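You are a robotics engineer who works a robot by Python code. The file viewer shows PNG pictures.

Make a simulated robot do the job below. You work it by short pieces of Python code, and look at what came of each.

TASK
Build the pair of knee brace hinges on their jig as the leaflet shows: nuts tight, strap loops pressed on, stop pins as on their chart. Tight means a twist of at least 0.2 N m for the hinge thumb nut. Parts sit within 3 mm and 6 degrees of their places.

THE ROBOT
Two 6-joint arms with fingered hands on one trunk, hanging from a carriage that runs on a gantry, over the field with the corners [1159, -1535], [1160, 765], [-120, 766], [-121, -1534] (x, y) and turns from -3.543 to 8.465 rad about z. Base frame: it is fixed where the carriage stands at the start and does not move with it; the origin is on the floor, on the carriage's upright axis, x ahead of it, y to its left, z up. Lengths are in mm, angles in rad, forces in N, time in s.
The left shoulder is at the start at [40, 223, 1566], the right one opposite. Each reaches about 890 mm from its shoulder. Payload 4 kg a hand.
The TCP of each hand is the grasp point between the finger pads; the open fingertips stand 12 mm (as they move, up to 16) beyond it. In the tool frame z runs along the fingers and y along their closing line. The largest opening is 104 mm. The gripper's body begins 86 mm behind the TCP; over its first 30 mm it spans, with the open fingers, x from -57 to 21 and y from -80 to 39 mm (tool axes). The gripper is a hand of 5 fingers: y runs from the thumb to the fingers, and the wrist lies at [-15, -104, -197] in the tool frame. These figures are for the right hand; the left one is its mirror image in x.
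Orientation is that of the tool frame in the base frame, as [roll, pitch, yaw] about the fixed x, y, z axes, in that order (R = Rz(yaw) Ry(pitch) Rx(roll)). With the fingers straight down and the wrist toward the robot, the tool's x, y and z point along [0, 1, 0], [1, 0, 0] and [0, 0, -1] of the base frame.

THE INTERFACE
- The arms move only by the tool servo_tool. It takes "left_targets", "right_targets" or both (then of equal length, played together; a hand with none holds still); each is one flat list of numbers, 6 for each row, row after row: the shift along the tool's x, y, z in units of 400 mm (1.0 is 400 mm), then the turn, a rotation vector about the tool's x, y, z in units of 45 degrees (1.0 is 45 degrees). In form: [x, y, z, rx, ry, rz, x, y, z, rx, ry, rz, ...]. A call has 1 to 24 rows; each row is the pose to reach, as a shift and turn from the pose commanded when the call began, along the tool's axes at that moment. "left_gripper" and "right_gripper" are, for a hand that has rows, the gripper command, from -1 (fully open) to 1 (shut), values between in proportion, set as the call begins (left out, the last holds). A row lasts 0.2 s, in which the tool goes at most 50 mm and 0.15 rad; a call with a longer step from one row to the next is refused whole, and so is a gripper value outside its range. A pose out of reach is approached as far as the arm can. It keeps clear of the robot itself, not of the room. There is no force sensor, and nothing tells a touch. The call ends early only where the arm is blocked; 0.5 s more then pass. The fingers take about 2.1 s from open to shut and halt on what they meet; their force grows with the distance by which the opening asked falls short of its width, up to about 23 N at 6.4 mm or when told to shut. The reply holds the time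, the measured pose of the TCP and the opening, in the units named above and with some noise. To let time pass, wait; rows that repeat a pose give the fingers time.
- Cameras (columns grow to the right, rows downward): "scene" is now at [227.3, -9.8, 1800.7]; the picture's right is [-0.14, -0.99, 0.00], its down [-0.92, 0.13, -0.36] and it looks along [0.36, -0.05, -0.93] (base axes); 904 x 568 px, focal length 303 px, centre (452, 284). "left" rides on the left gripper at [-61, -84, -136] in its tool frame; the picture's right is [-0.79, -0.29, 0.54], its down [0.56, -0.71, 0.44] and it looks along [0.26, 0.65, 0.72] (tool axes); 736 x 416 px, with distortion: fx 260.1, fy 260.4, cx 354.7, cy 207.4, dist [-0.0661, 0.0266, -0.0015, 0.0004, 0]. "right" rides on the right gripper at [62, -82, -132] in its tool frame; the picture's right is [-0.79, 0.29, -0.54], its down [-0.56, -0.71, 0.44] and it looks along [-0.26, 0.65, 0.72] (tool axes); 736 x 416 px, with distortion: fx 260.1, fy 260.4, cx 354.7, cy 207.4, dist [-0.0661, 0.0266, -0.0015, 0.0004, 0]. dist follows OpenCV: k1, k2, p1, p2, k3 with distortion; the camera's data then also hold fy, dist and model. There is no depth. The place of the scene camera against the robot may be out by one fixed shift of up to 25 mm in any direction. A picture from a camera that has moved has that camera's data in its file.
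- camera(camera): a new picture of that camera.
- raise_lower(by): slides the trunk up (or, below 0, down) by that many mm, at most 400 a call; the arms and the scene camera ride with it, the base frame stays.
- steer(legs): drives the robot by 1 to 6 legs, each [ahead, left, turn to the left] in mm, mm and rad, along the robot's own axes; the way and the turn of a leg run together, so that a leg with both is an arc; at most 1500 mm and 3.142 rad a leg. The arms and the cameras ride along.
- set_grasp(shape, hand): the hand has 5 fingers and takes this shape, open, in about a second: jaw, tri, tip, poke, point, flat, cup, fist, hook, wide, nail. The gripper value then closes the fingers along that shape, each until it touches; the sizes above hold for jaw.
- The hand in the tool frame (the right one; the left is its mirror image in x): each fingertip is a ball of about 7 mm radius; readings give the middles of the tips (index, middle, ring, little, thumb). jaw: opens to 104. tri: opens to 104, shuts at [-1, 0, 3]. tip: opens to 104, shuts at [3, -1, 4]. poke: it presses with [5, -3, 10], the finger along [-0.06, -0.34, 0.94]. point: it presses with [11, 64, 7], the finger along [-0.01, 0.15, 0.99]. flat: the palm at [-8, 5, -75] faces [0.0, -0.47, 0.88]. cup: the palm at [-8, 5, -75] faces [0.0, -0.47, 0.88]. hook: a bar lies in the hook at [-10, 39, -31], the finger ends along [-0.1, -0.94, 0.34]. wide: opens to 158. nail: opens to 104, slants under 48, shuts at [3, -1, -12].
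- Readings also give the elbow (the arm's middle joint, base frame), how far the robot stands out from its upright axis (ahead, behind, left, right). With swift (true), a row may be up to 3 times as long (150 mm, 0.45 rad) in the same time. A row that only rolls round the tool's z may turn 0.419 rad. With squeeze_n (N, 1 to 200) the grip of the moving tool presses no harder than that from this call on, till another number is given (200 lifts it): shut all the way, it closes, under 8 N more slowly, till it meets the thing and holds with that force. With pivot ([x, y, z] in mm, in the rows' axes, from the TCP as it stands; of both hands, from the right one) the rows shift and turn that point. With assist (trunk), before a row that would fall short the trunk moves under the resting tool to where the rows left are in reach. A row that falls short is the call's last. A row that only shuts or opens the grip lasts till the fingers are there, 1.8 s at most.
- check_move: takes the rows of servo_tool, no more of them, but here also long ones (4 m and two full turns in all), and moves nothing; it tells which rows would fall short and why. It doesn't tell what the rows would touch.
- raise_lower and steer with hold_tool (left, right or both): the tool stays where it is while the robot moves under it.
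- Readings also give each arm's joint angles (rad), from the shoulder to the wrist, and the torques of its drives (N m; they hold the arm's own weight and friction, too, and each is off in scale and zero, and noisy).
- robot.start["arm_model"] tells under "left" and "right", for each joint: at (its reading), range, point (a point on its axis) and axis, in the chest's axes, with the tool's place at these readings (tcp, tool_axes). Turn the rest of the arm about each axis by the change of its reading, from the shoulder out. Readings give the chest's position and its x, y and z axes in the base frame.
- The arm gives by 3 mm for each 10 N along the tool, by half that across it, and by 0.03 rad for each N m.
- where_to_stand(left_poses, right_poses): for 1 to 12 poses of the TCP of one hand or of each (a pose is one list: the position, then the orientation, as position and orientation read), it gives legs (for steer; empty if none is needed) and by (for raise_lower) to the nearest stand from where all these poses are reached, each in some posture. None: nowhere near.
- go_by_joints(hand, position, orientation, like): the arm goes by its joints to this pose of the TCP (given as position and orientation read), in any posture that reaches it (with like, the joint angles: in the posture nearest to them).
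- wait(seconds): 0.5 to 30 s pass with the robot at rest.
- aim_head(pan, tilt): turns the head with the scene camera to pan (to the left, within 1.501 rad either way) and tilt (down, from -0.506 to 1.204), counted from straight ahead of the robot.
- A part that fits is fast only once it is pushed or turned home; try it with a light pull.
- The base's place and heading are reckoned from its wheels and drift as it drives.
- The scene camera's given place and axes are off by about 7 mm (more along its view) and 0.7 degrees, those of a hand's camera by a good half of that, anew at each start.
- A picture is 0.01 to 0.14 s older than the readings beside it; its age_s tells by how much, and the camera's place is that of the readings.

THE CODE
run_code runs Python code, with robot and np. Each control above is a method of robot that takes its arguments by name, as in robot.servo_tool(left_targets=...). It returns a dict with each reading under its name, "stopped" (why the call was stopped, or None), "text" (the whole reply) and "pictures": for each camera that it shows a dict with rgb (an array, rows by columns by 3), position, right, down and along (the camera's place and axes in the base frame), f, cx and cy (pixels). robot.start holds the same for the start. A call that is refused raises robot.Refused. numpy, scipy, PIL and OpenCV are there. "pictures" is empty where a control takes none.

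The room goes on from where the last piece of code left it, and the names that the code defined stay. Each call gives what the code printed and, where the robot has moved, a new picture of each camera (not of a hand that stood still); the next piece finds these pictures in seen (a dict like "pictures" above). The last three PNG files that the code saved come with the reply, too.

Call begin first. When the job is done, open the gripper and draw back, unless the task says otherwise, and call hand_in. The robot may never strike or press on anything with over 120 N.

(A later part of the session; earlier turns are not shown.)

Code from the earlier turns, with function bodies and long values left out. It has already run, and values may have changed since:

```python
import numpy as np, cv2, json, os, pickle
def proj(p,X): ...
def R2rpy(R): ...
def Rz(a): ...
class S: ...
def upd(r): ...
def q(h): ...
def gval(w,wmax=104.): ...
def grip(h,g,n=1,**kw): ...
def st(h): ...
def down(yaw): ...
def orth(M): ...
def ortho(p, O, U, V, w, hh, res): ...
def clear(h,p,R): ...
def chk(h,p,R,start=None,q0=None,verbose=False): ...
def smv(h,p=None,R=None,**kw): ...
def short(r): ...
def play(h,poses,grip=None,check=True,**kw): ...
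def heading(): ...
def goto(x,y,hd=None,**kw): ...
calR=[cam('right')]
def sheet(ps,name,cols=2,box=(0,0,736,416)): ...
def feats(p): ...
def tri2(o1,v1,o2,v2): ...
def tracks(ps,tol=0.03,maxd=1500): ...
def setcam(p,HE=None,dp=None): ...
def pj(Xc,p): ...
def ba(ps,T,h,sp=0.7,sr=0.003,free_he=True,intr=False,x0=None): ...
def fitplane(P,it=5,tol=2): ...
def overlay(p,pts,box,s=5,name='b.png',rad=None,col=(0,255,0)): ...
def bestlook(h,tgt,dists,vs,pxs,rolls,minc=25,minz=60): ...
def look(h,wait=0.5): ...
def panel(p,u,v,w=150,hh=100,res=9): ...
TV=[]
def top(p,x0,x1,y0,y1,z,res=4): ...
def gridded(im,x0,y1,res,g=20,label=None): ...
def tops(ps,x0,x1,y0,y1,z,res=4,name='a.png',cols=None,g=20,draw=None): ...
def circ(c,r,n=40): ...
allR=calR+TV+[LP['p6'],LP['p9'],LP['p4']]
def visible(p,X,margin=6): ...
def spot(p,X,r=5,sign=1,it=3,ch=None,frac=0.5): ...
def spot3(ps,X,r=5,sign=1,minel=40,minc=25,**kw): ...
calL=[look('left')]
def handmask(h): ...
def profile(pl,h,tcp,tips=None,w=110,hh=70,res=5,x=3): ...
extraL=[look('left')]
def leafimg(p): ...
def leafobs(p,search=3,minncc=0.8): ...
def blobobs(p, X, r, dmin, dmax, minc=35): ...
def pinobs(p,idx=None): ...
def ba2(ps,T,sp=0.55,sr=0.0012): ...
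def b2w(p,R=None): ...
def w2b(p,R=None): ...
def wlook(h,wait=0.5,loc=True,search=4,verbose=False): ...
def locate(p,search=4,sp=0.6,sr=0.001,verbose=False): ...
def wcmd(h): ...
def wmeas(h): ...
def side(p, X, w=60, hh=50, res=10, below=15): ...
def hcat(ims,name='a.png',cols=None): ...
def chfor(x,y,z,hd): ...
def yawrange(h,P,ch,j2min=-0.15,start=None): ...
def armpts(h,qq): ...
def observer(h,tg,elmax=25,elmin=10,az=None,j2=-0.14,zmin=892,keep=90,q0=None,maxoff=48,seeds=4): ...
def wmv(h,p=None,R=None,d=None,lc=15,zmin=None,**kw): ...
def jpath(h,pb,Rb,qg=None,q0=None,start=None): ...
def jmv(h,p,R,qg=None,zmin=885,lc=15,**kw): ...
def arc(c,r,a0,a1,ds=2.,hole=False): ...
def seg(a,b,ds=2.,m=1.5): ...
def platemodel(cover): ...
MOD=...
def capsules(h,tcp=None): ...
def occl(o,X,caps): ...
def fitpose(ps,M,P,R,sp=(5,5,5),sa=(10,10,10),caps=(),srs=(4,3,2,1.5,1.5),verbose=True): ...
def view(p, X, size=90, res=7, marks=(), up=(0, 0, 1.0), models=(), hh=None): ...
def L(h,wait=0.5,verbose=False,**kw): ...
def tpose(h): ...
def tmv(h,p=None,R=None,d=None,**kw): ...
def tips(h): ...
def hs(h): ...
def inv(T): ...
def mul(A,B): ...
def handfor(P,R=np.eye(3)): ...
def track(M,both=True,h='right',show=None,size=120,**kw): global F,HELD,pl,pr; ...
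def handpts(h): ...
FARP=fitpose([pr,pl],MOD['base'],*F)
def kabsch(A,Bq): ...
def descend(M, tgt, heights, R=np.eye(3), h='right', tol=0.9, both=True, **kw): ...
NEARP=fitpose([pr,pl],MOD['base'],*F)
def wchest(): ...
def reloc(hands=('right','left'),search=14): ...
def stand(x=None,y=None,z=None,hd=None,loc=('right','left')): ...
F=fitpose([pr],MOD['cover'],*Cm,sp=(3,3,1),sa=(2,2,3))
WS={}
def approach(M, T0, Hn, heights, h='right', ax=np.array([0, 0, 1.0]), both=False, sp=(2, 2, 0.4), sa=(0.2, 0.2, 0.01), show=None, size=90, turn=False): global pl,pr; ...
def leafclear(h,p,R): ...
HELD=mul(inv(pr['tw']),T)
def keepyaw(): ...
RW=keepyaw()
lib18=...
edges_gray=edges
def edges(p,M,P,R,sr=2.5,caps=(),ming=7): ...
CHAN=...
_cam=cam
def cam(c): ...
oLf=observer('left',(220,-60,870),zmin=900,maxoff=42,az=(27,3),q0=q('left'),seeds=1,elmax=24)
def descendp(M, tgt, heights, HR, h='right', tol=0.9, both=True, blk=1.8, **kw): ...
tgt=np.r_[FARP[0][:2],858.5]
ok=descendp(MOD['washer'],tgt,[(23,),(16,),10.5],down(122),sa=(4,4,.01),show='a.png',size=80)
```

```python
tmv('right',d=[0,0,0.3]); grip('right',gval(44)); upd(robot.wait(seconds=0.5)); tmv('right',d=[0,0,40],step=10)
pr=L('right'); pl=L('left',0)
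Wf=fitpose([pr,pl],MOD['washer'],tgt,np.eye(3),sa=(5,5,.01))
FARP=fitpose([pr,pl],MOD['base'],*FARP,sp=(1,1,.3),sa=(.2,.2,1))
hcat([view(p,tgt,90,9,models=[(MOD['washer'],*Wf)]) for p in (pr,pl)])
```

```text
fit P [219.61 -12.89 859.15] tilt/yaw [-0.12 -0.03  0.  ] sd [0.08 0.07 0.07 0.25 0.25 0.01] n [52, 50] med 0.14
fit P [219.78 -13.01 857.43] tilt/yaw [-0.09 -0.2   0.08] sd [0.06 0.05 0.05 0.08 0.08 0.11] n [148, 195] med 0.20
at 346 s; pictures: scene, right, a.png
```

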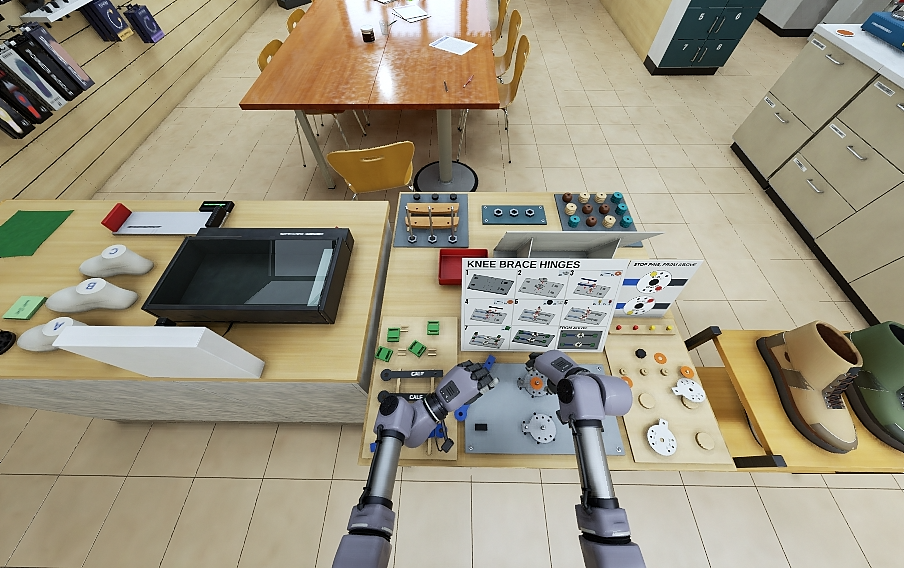

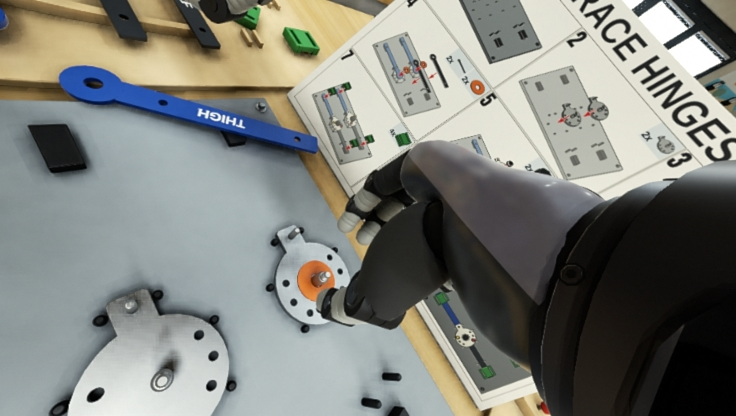

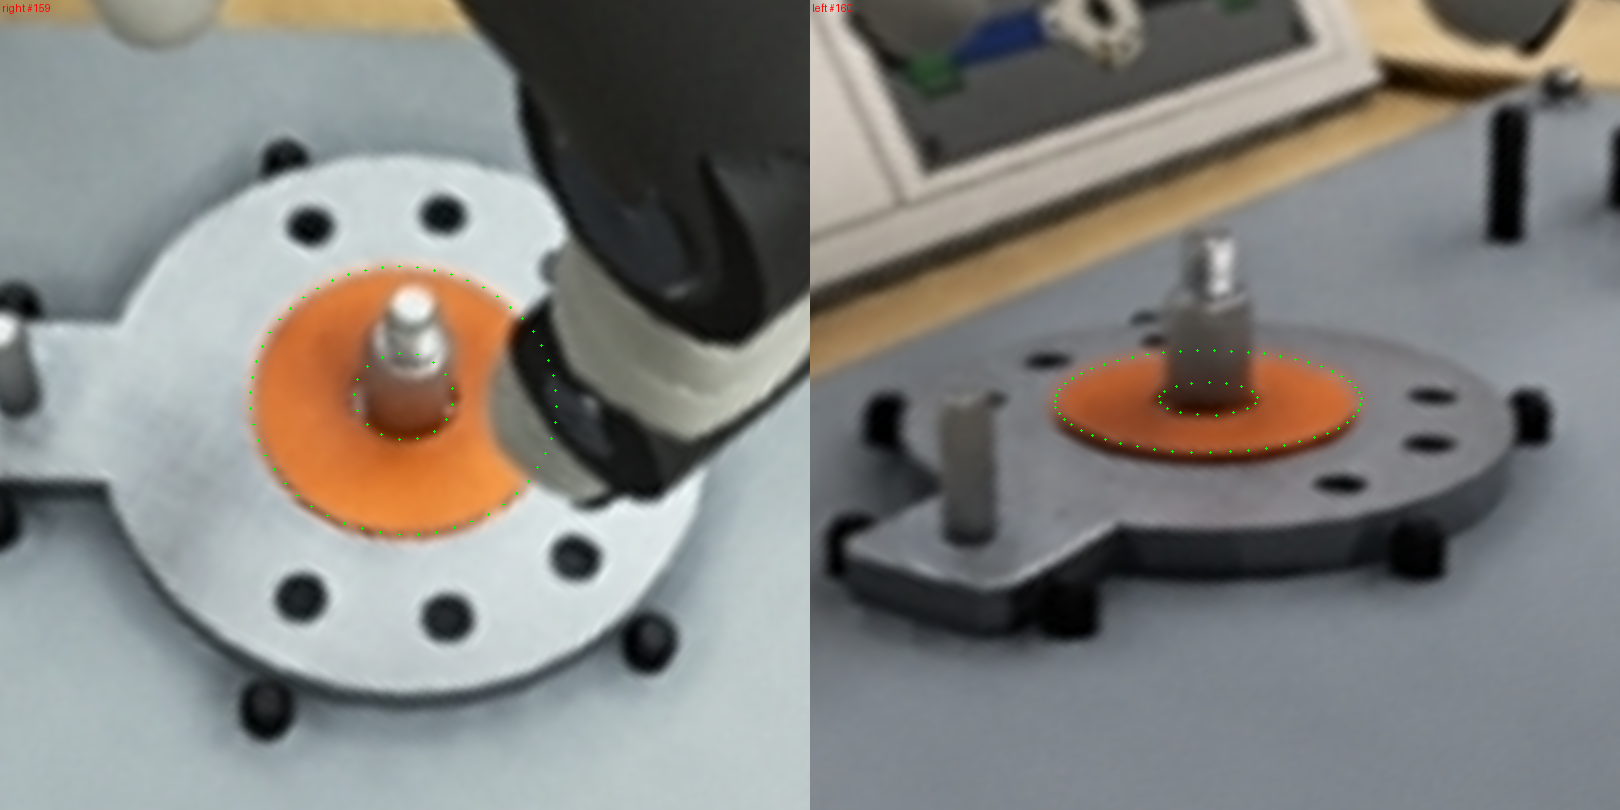

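```python
MOD['washer']['t']=1.5; BZ=847.1
wmv('right',[240,-20,930],down(150))
upd(robot.set_grasp(shape='nail',hand='right')); grip('right',gval(44))
stand(250,-490,1490)
print(S.r['right_width'],tips('right')[[0,4]])
WS['w1']=(np.array([473.55,-5.3,848.6]),np.eye(3))
Hn=(np.array([4.2,-0.6,-5.0]),down(160).T)
T=approach(MOD['washer'],WS['w1'],Hn,[50,20,6],both=True,show='a.png',size=120)
hcat([profile(pl,'right',pr['tw'],tips('right'),res=9,x=4)],'b.png')
```

```text
stand [ 254.04 -491.12 1488.37] hd 89.88
  reloc right n 95 med 0.08 dp [-0.38 -0.05  0.19] [-0.01 -0.01  0.03]
  WB yaw -0.05 shift at the jig [-0.36  0.36 -0.64] chest [ 253.88 -491.27 1488.56]
43.2 [[  9.2  27.7 -12.2]
 [  0.8 -29.4 -12.7]]
  z 50 part [473.42  -5.05 848.08] [-0.21  0.38 -0.  ] in hand [ 2.64 -0.68 46.01] err [-1.56 -0.08  1.01] off [-0.81 -1.26  0.49] lm 97 tq [12.32  7.59  0.03]
  z 20 part [473.29  -4.81 848.16] [-0.11  0.29 -0.  ] in hand [ 5.52 -0.34 13.95] err [ 1.32  0.26 -1.05] off [-0.26  0.11 -0.46] lm 79 tq [13.08  7.29 -0.04]
  z 6 part [473.27  -5.01 848.22] [-0.13  0.28 -0.  ] in hand [ 5.05 -1.26  1.46] err [ 0.85 -0.66  0.46] off [-0.62  0.94  0.06] lm 64 tq [13.16  7.03 -0.04]
at 358 s; pictures: scene, right, left, a.png, b.png
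```

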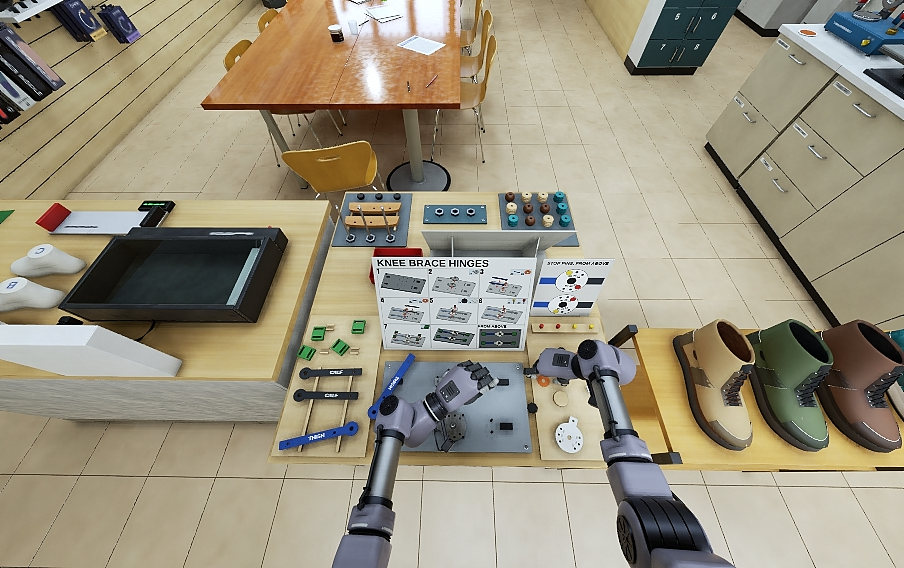

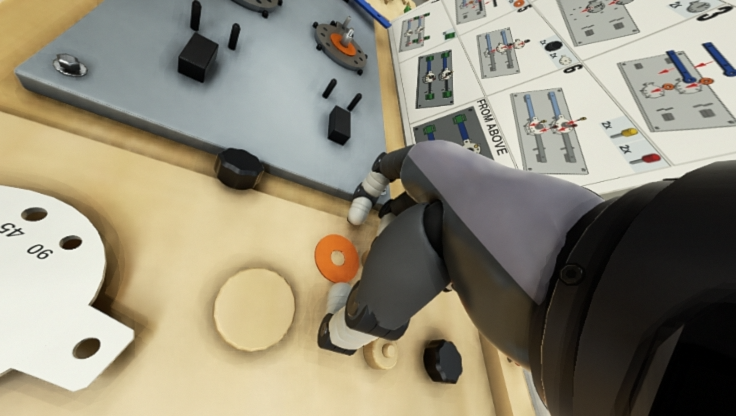

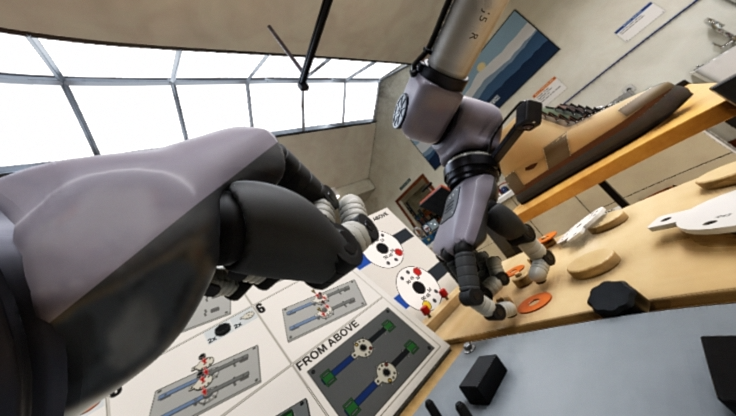

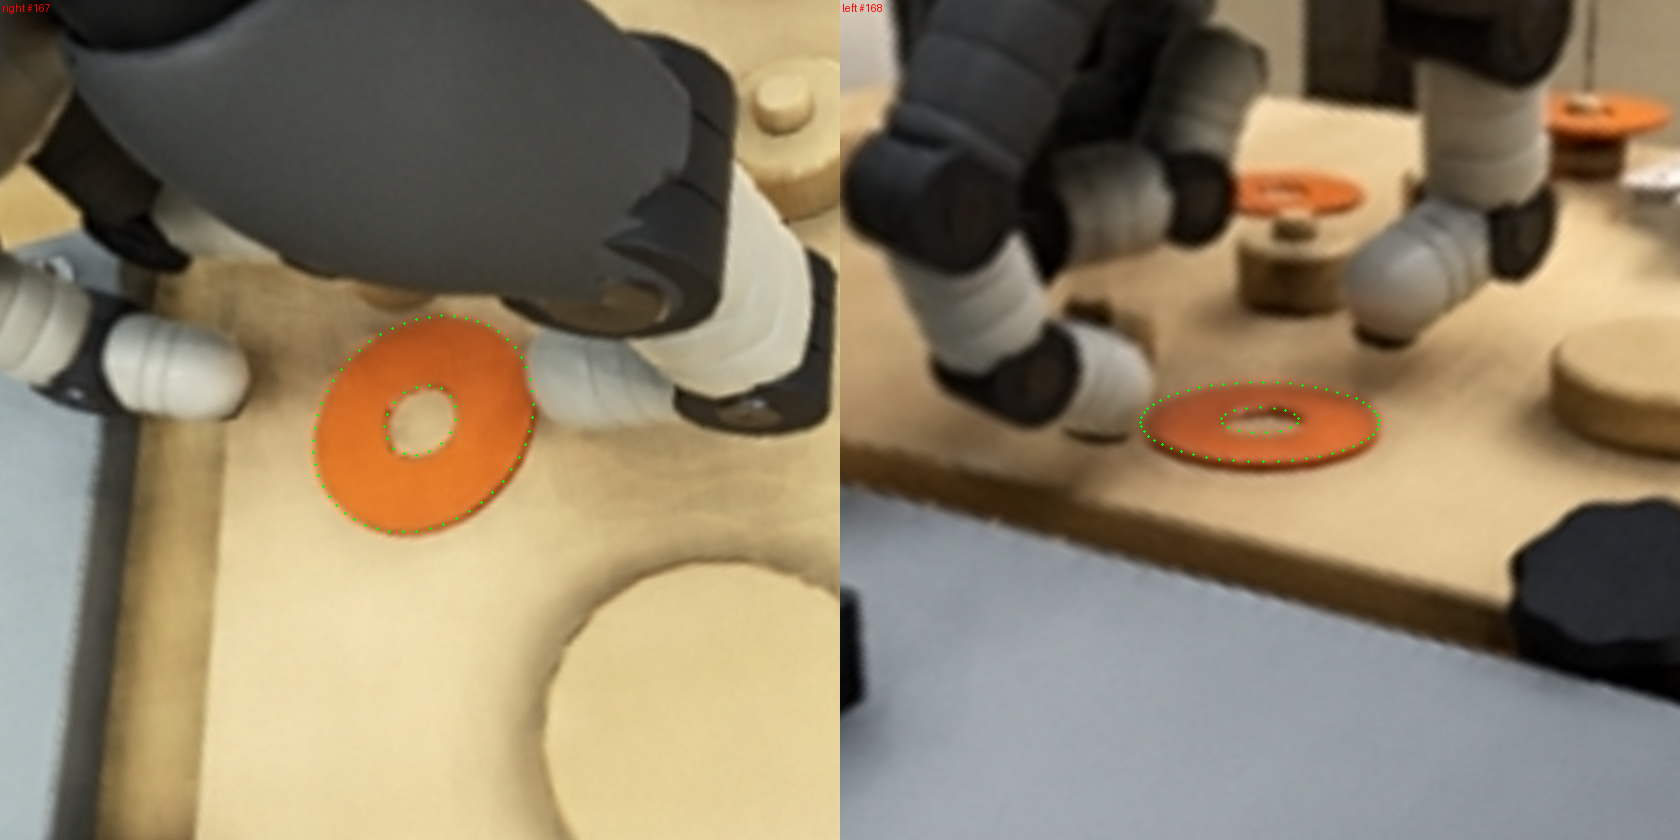

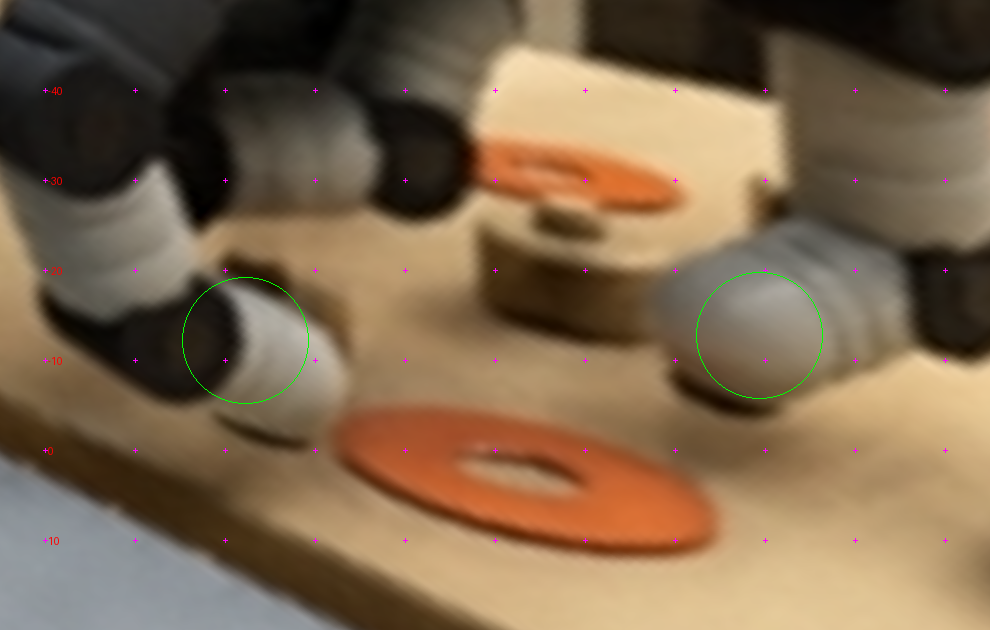

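```python
Gp,GR=mul(T,inv(Hn)); hs('right')
tmv('right',Gp+[0,0,1.5],GR,step=3); pr=L('right'); print(pr['tw'][0]-Gp,S.off['right'][0]); hs('right')
S.off['right']=(np.array([-0.5,0.3,0]),S.off['right'][1])
tmv('right',Gp+[0,0,-1.5],GR,step=2); pr=L('right'); print(pr['tw'][0]-Gp,S.off['right'][0]); hs('right')
grip('right',1,squeeze_n=5); pr=L('right',0.7); pl=L('left',0); hs('right'); p0=(pr,pl)
HELD=mul(inv(pr['tw']),T)
tmv('right',d=[0,0,16],step=8); track(MOD['washer'],sa=(10,10,.01),sp=(3,3,3),srs=(6,4,3,2,1.5)); hs('right')
hcat([view(p,X,70,10) for p,X in [(p0[0],T[0]),(p0[1],T[0]),(pr,F[0]),(pl,F[0])]],'a.png',2)
```

```text
right t 358.1 meas-cmd [-1.02  0.41 -0.37] [ 0.15 -0.22  0.26] w 43.2 tq [13.16  1.67  7.03  0.07 -0.04 -0.1 ] tips [[9.2, 27.7, -12.2], [-9.4, -4.8, -47.1], [0.8, -29.4, -12.7]]
[ 0.74 -0.22  1.71] [0.12 0.72 0.28]
right t 359.2 meas-cmd [0.16 1.35 0.51] [0.06 0.07 0.25] w 43.2 tq [13.45  2.26  6.89  0.06 -0.1  -0.06] tips [[9.2, 27.7, -12.2], [-9.4, -4.8, -47.1], [0.8, -29.4, -12.7]]
[ 0.97  0.02 -0.48] [0.47 0.32 1.02]
right t 360.3 meas-cmd [0.98 0.71 0.55] [-0.17  0.26  0.28] w 42.5 tq [12.56  1.95  6.52 -0.05  0.04 -0.07] tips [[8.3, 27.8, -11.9], [-9.4, -4.8, -47.1], [0.8, -29.4, -12.7]]
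right t 361.7 meas-cmd [1.58 0.31 1.05] [-0.26  0.17  0.28] w 26.3 tq [12.41  1.82  6.68  0.07  0.02 -0.1 ] tips [[7.8, 17.9, -11.9], [-8.9, -4.4, -49.2], [0.4, -22.7, -13.2]]
fit P [474.82  -6.05 863.19] tilt/yaw [ 2.3  -0.27 -0.01] sd [0.09 0.08 0.1  0.34 0.38 0.01] n [53, 31] med 0.25
   held [ 4.47 -2.29 -5.71] off [-0.47  0.06 -0.26] lm [76, 0] w 24.7 tq [13.87  2.44  6.99  0.06 -0.06 -0.09]
right t 363.1 meas-cmd [-1.32  0.11 -0.05] [-0.17  0.26  0.28] w 24.7 tq [13.87  2.44  6.99  0.06 -0.06 -0.09] tips [[7.8, 17.9, -11.9], [-10.4, -3.3, -57.0], [0.0, -21.5, -13.4]]
at 363 s; pictures: scene, right, a.png
```

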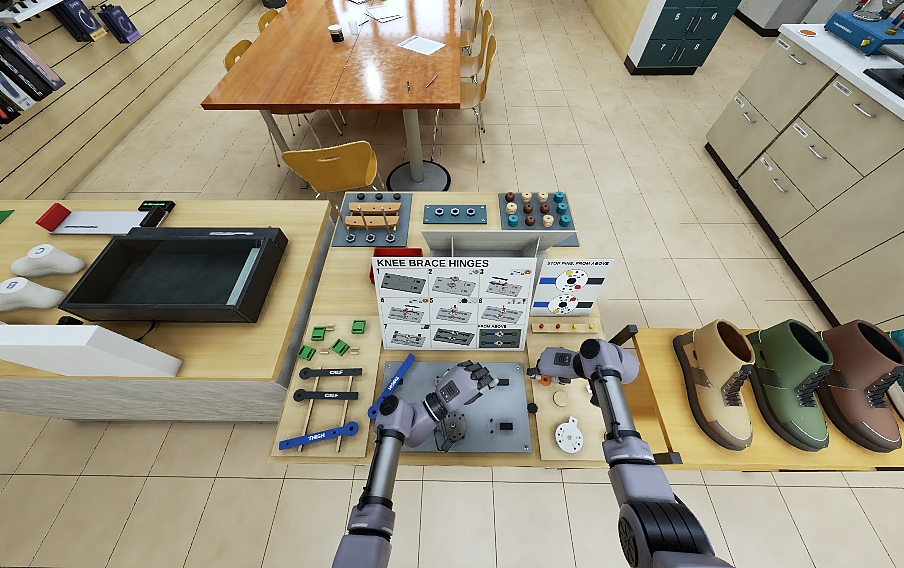

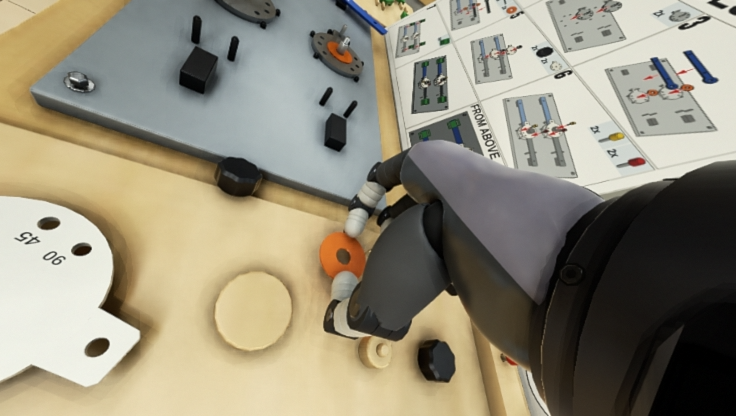

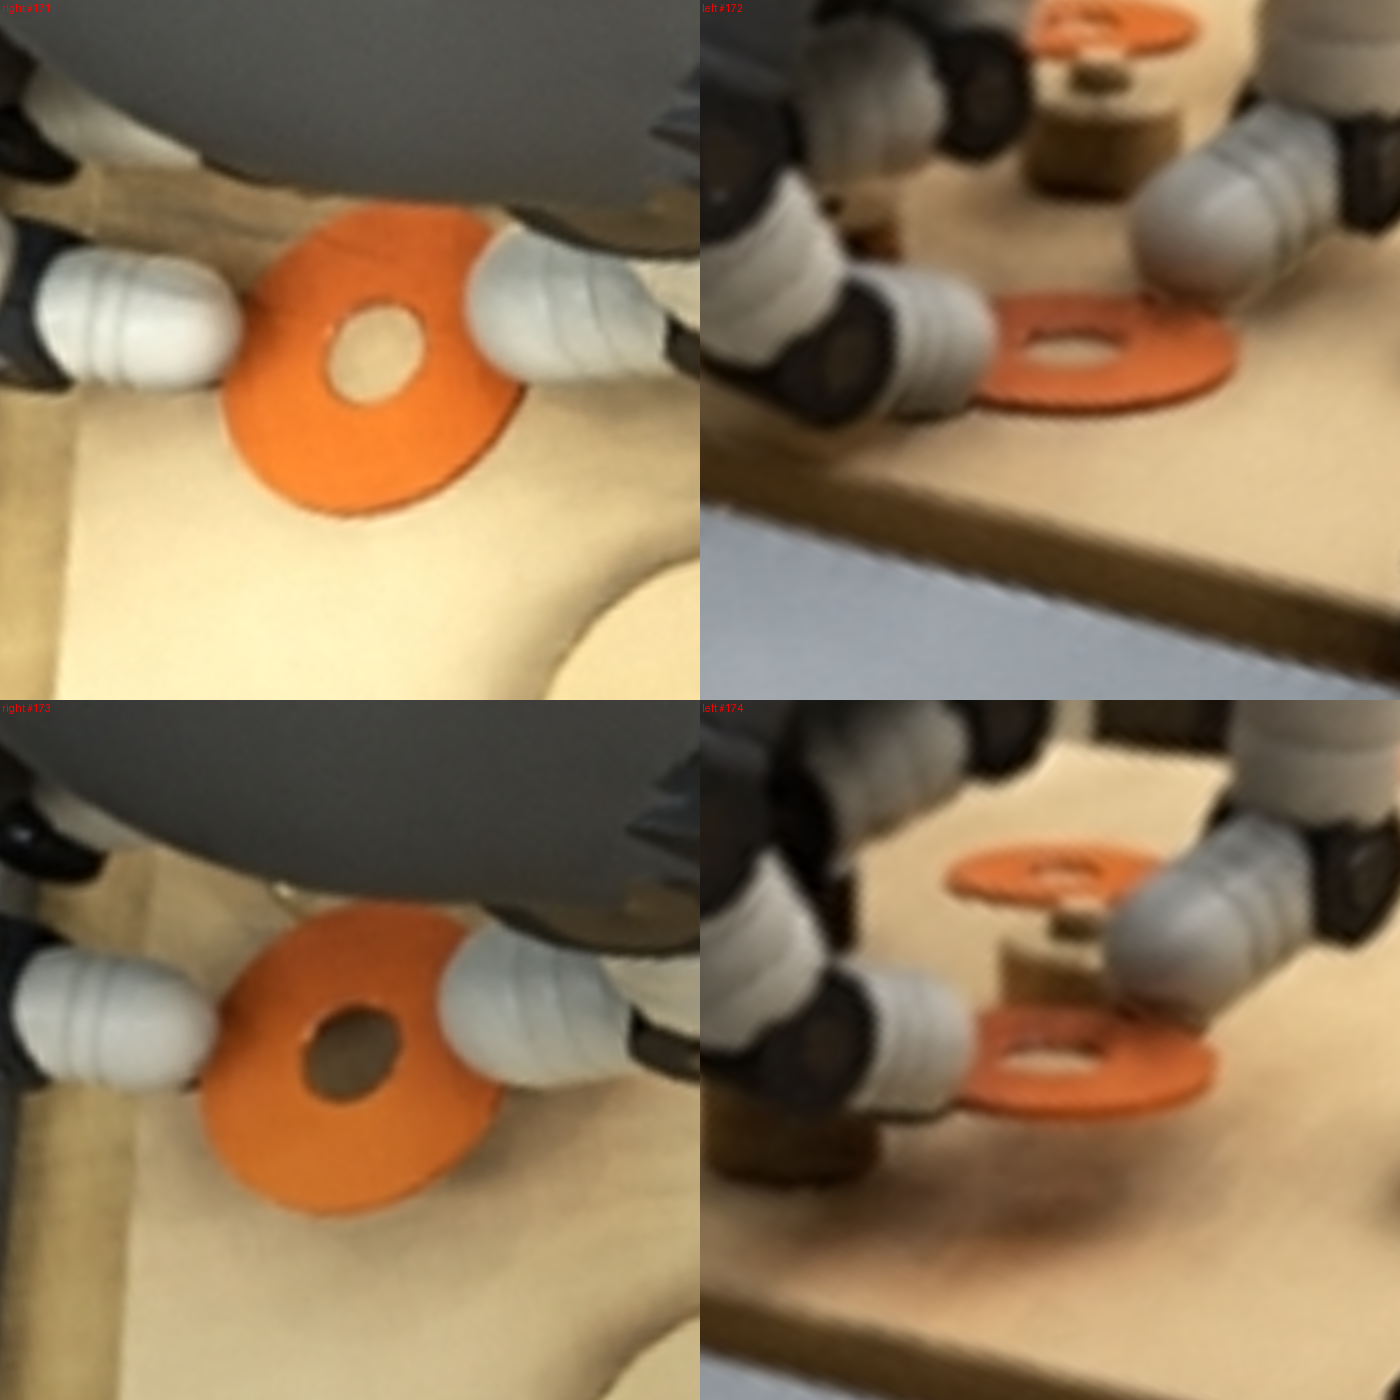

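```python
tmv('right',d=[0,0,30],step=8); tmv('right',[450,-90,920],down(122),step=20,astep=.08)
stand(27,-490,1490)
oLn=observer('left',(220,-125,870),zmin=900,maxoff=42,az=(27,3),q0=q('left'),seeds=1,elmax=24)
jmv('left',*oLn,zmin=890)
tgt=np.r_[NEARP[0][:2],858.4]; HR=down(122)
tmv('right',tgt+[0,0,50]-HR@HELD[0],HR,step=20); tmv('right',tgt+[0,0,28]-HR@HELD[0],HR,step=8)
track(MOD['washer'],sa=(5,5,.01),sp=(3,3,3),srs=(6,4,3,2,1.5),show='a.png',size=80)
NEARP=fitpose([pr,pl],MOD['base'],*NEARP,sp=(1,1,.3),sa=(.2,.2,1))
```

```text
stand [  29.98 -489.98 1489.66] hd 89.98
  reloc right n 53 med 0.04 dp [-0.89  0.28  0.02] [ 0.02 -0.04  0.1 ]
  reloc left n 47 med 0.07 dp [ 0.09  0.58 -0.08] [-0.06  0.06 -0.04]
  WB yaw -0.02 shift at the jig [-0.75  0.83 -0.68] chest [  29.83 -489.62 1489.62]
observer left p [ 77.35 -84.23 968.08] d 263 px 585 267 el 18 az 24 cost 195 zmin 900 x range -206.0 102.0 q [-0.16 -0.14  0.    1.41  1.83 -1.01 -2.09]
fit P [ 218.3  -125.75  886.19] tilt/yaw [  0.97  -0.61 -38.18] sd [0.07 0.09 0.06 0.27 0.24 0.01] n [54, 39] med 0.22
   held [ 4.97 -2.39 -5.44] off [-0.94 -0.21  0.07] lm [60, 38] w 23.7 tq [ 4.17 -0.99  8.14 -0.31  0.36 -0.06]
fit P [ 219.81 -125.28  856.9 ] tilt/yaw [ 0.13 -0.36 -0.84] sd [0.06 0.05 0.05 0.09 0.08 0.13] n [122, 187] med 0.36
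at 373 s; pictures: scene, right, left, a.png
```

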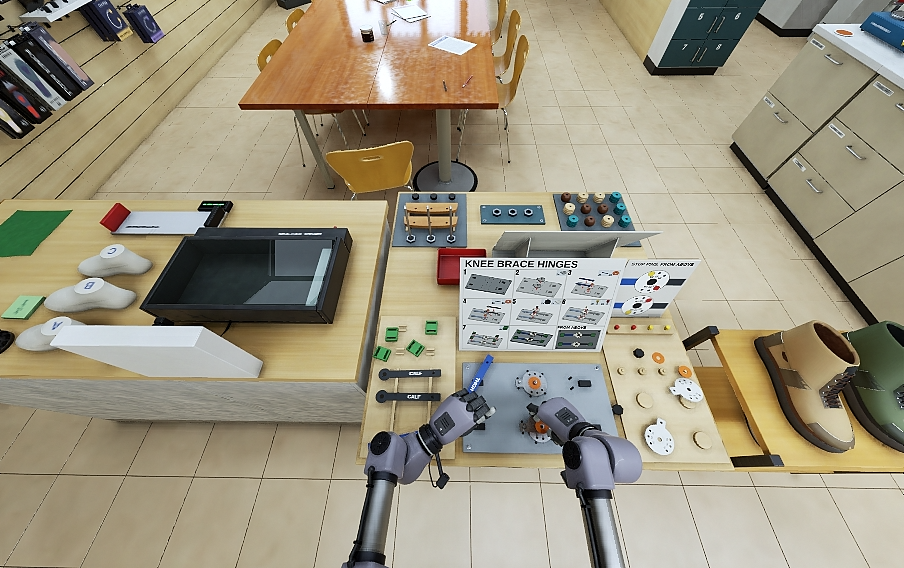

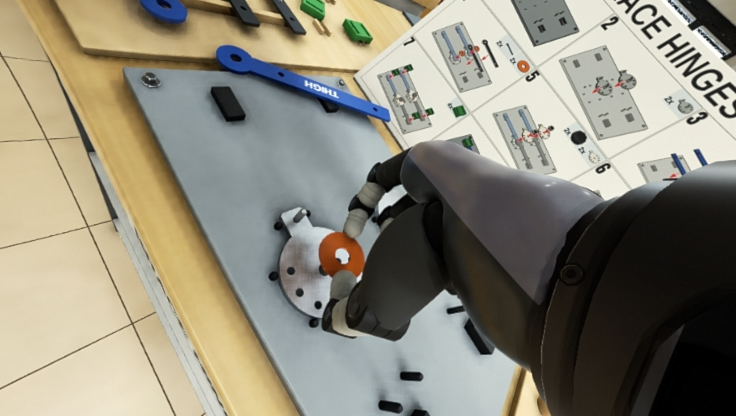

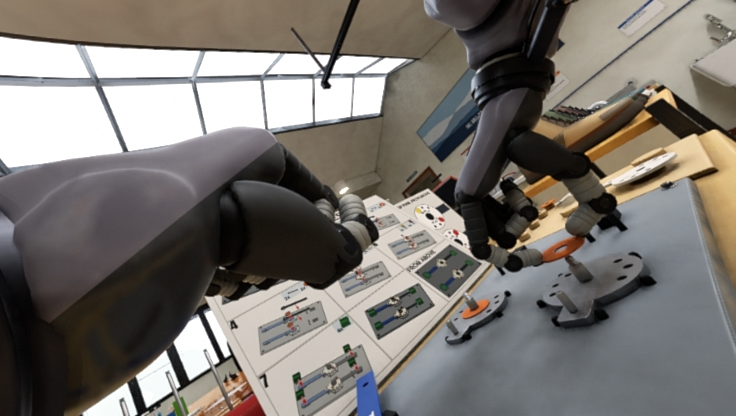

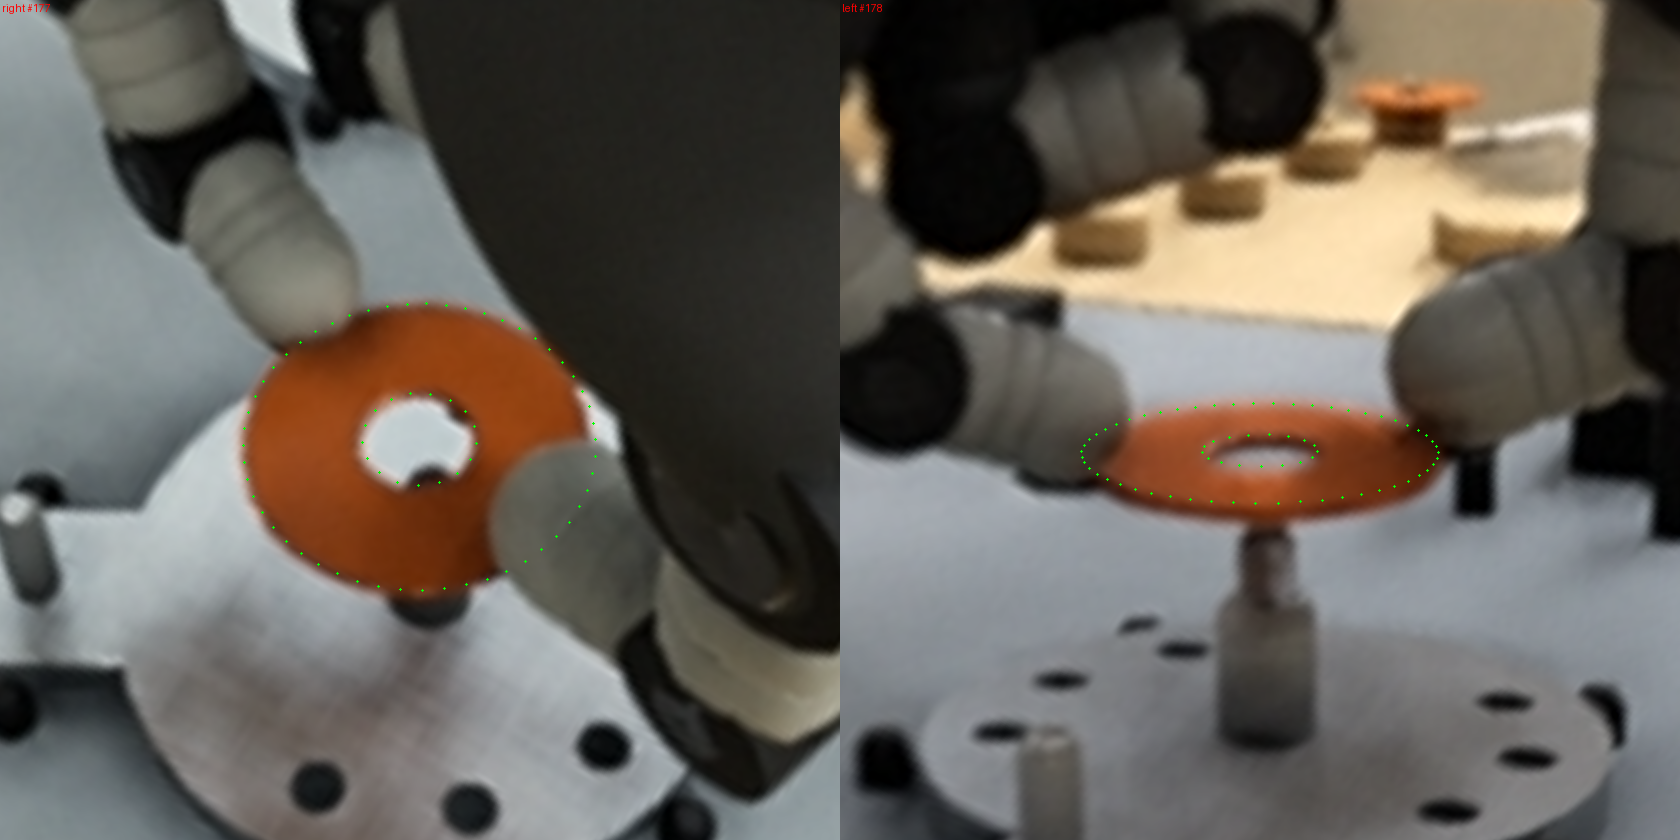

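```python
tgt=np.r_[NEARP[0][:2],858.4]
ok=descendp(MOD['washer'],tgt,[(23,),(16,),10,3],HR,sa=(4,4,.01)); print(ok)
if ok:
    grip('right',gval(42)); upd(robot.wait(seconds=0.7)); tmv('right',d=[0,0,40],step=8)
    pr=L('right'); pl=L('left',0)
    Wn=fitpose([pr,pl],MOD['washer'],tgt,np.eye(3),sa=(5,5,.01))
    NEARP=fitpose([pr,pl],MOD['base'],*NEARP,sp=(1,1,.3),sa=(.2,.2,1))
hcat([view(p,tgt,90,9) for p in (pr,pl)])
```

```text
fit P [ 220.98 -125.11  881.2 ] tilt/yaw [  1.45   1.32 -37.74] sd [0.06 0.08 0.06 0.26 0.24 0.01] n [56, 38] med 0.20
   held [ 4.74 -3.33 -5.81] off [-0.5   0.66 -0.51] lm [56, 38] w 23.7 tq [ 4.   -0.39  7.81 -0.33  0.4  -0.06]
   z 23 err [ 1.17  0.17 22.8 ]
fit P [ 220.12 -125.04  881.1 ] tilt/yaw [  1.9    0.99 -38.23] sd [0.06 0.08 0.06 0.25 0.23 0.01] n [56, 38] med 0.17
   held [ 4.55 -2.95 -5.24] off [-0.25  0.16 -0.02] lm [56, 38] w 23.7 tq [ 4.79 -1.13  7.72 -0.31  0.39 -0.06]
   z 23 err [ 0.31  0.24 22.7 ]
fit P [ 220.11 -126.04  874.54] tilt/yaw [  1.85   0.3  -37.7 ] sd [0.06 0.08 0.07 0.28 0.29 0.01] n [55, 40] med 0.21
   held [ 4.71 -2.85 -5.05] off [-0.02 -0.55  0.21] lm [54, 38] w 23.7 tq [ 4.52 -0.56  7.76 -0.33  0.38 -0.07]
   z 16 err [ 0.29 -0.76 16.14]
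fit P [ 219.01 -125.48  868.79] tilt/yaw [  1.67   1.54 -38.19] sd [0.07 0.09 0.07 0.3  0.28 0.01] n [51, 36] med 0.24
   held [ 5.15 -3.11 -5.65] off [-0.87  0.1  -0.2 ] lm [48, 38] w 23.7 tq [ 4.88 -0.73  7.79 -0.24  0.4  -0.04]
   z 10 err [-0.8  -0.2  10.39]
fit P [ 218.93 -125.34  861.72] tilt/yaw [  1.63   1.2  -38.24] sd [0.08 0.09 0.07 0.31 0.29 0.01] n [50, 34] med 0.33
   held [ 4.86 -3.02 -5.44] off [-1.62 -0.2   0.38] lm [48, 38] w 23.7 tq [ 4.51 -0.97  7.67 -0.34  0.42 -0.05]
   z 3 err [-0.88 -0.06  3.32]
True
fit P [ 219.36 -125.44  858.9 ] tilt/yaw [-0.16 -0.2   0.  ] sd [0.07 0.07 0.06 0.23 0.23 0.01] n [58, 49] med 0.20
fit P [ 219.4  -125.16  856.92] tilt/yaw [ 0.17 -0.28 -0.76] sd [0.06 0.04 0.04 0.07 0.07 0.11] n [153, 206] med 0.28
at 383 s; pictures: scene, right, a.png
```

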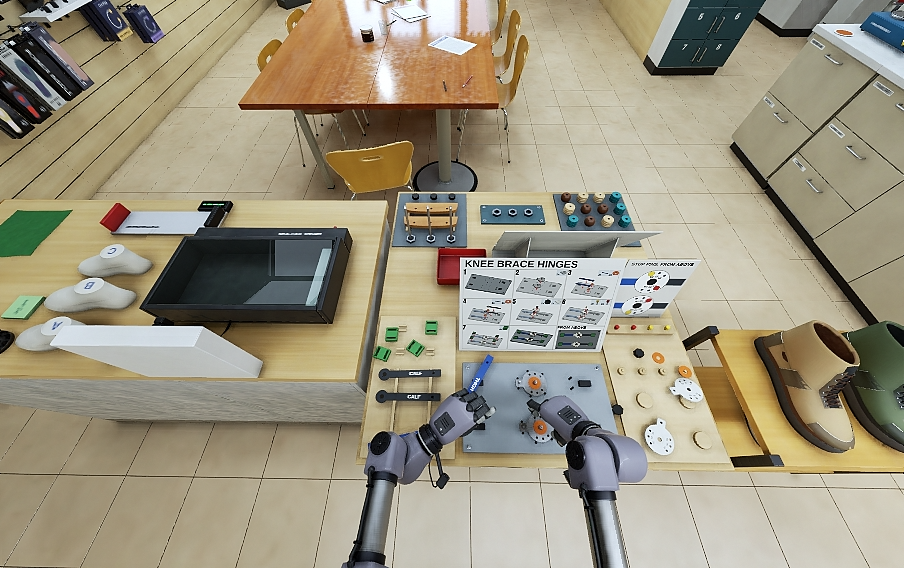

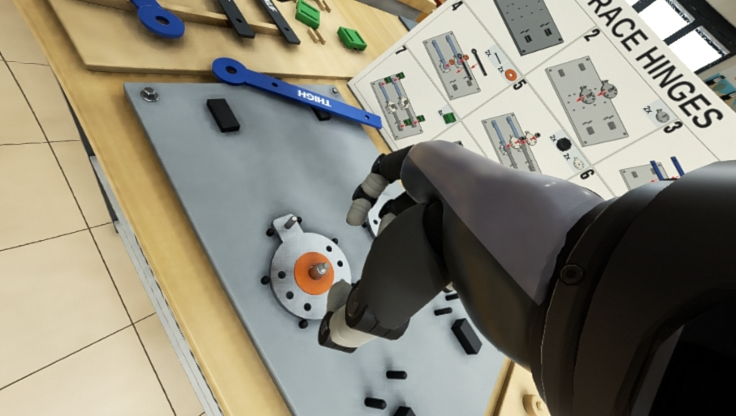

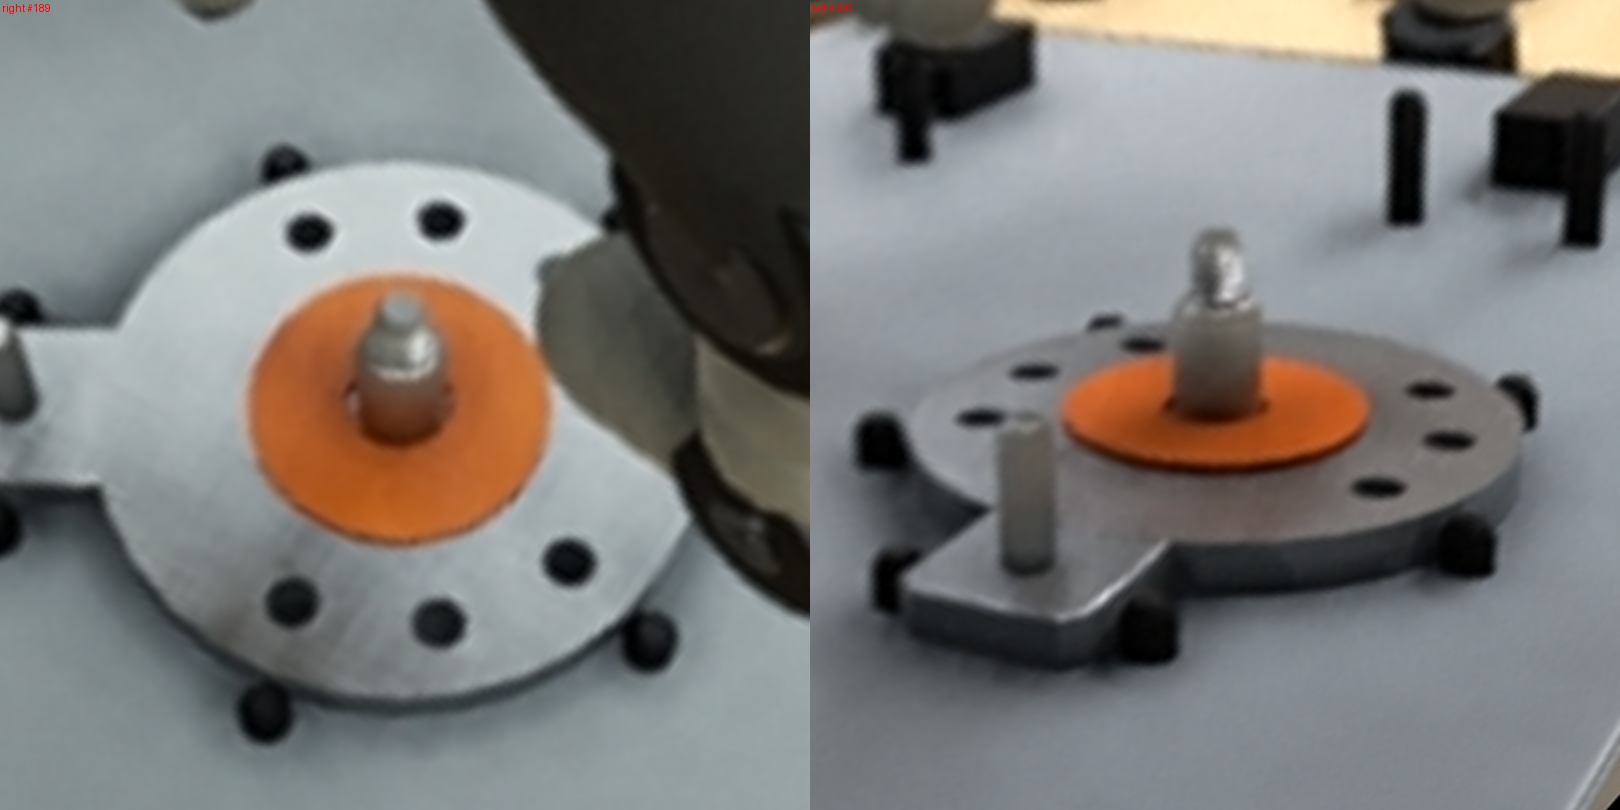

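```python
def barmodel(thigh,Lb,Lh,t=4.,rh=3.0):
    s=-1 if thigh else 1
    E=[arc((0,0),17,-140,140) if thigh else arc((0,0),17,40,320)]
    if thigh: E+=[seg((-15,10),(-Lb,10),3),seg((-Lb,10),(-Lb,-10),2,2.5),seg((-Lb,-10),(-15,-10),3),arc((-43,0),rh,0,360,hole=True)]
    else: E+=[seg((Lb,10),(15,10),3),seg((Lb,-10),(Lb,10),2,2.5),seg((15,-10),(Lb,-10),3)]
    E+=[arc((0,0),5.2,0,360,hole=True),arc((s*Lh,0),rh,0,360,hole=True)]
    return dict(E=np.vstack(E),t=t)
for p in calL+extraL: p['shape']='fist'
for p in allR: p['shape']='fist' if p in TV else 'jaw' if False else p.get('shape','jaw')
```

```text
Traceback (most recent call last):
  File "code73", line 10, in <module>
    for p in allR: p['shape']='fist' if p in TV else 'jaw' if False else p.get('shape','jaw')
                                        ^^^^^^^
ValueError: The truth value of an array with more than one element is ambiguous. Use a.any() or a.all()
at 383 s; pictures: none, as the robot has not moved
```

```python
for p in TV: p['shape']='fist'
psL=calL+[calR[0],calR[7],calR[8],calR[9]]
H={}
for n,xy,r in [('t2e',(-42,-134.5),8),('t2a',(-84,-144.5),5.5),('t2l',(-197,-171),5.5),('t1e',(7,-95),8),('t1a',(31,-58),5.5),('t1l',(96,44),5.5)]:
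    H[n]=spot3(psL,(*xy,861),r,sign=1,minel=38,ch=(-1,0,1)); print(n,H[n])
for a,b in [('t2e','t2a'),('t2e','t2l'),('t1e','t1a'),('t1e','t1l')]: print(a,b,np.linalg.norm(H[a][0]-H[b][0]))
MOD['thigh']=barmodel(True,182,160); MOD['calf']=barmodel(False,162,140)
MOD['thighc']=dict(MOD['thigh'],chan='blue',holed=6,holemin=2.5)
def posefrom(e,l,thigh=True):
    x=(e-l) if thigh else (l-e); x=x/np.linalg.norm(x); y=np.cross([0,0,1],x); y/=np.linalg.norm(y); return e,np.c_[x,y,np.cross(x,y)]
TH2=fitpose([calL[i] for i in(0,1,6,7,8)],MOD['thighc'],*posefrom(H['t2e'][0],H['t2l'][0]),sa=(2,2,2))
TH1=fitpose([calL[i] for i in(0,1,3,4,7,8,10)]+[calR[0],calR[7],calR[8]],MOD['thighc'],*posefrom(H['t1e'][0],H['t1l'][0]),sa=(6,2,2),srs=(6,4,3,2,1.5))
c=lambda T,x: T[0]+T[1]@[x,0,0]
hcat([view(calL[6],c(TH2,-85),220,7,hh=90,models=[(MOD['thigh'],*TH2)]),view(calL[8],c(TH1,-85),220,7,hh=90,up=TH1[1][:,1],models=[(MOD['thigh'],*TH1)])],'a.png',1)
```

```text
t2e (array([ -42.07, -135.02,  860.71]), 9.6, (9, 0.55))
t2a (array([ -83.92, -145.04,  860.63]), 5.7, (10, 0.66))
t2l (array([-195.87, -171.9 ,  861.3 ]), 5.6, (4, 0.33))
t1e (array([  8.95, -94.  , 855.82]), 8.9, (11, 0.31))
t1a (array([ 31.18, -57.49, 859.33]), 5.5, (12, 0.19))
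t1l (array([105.05,  53.62, 851.11]), 6.3, (3, 0.54))
t2e t2a 43.03288038133036
t2e t2l 158.16293055469902
t1e t1a 42.88362150869056
t1e t1l 176.20380605628336
fit P [ -41.94 -134.98  860.59] tilt/yaw [-0.67  0.83 13.51] sd [0.07 0.04 0.14 0.57 0.16 0.02] n [188, 135, 180, 185, 158] med 0.36
fit P [  8.59 -94.62 857.42] tilt/yaw [  -6.09    3.78 -121.38] sd [0.04 0.04 0.06 0.1  0.16 0.02] n [180, 165, 149, 153, 172, 171, 177, 159, 156, 173] med 0.26
at 383 s; pictures: a.png
```

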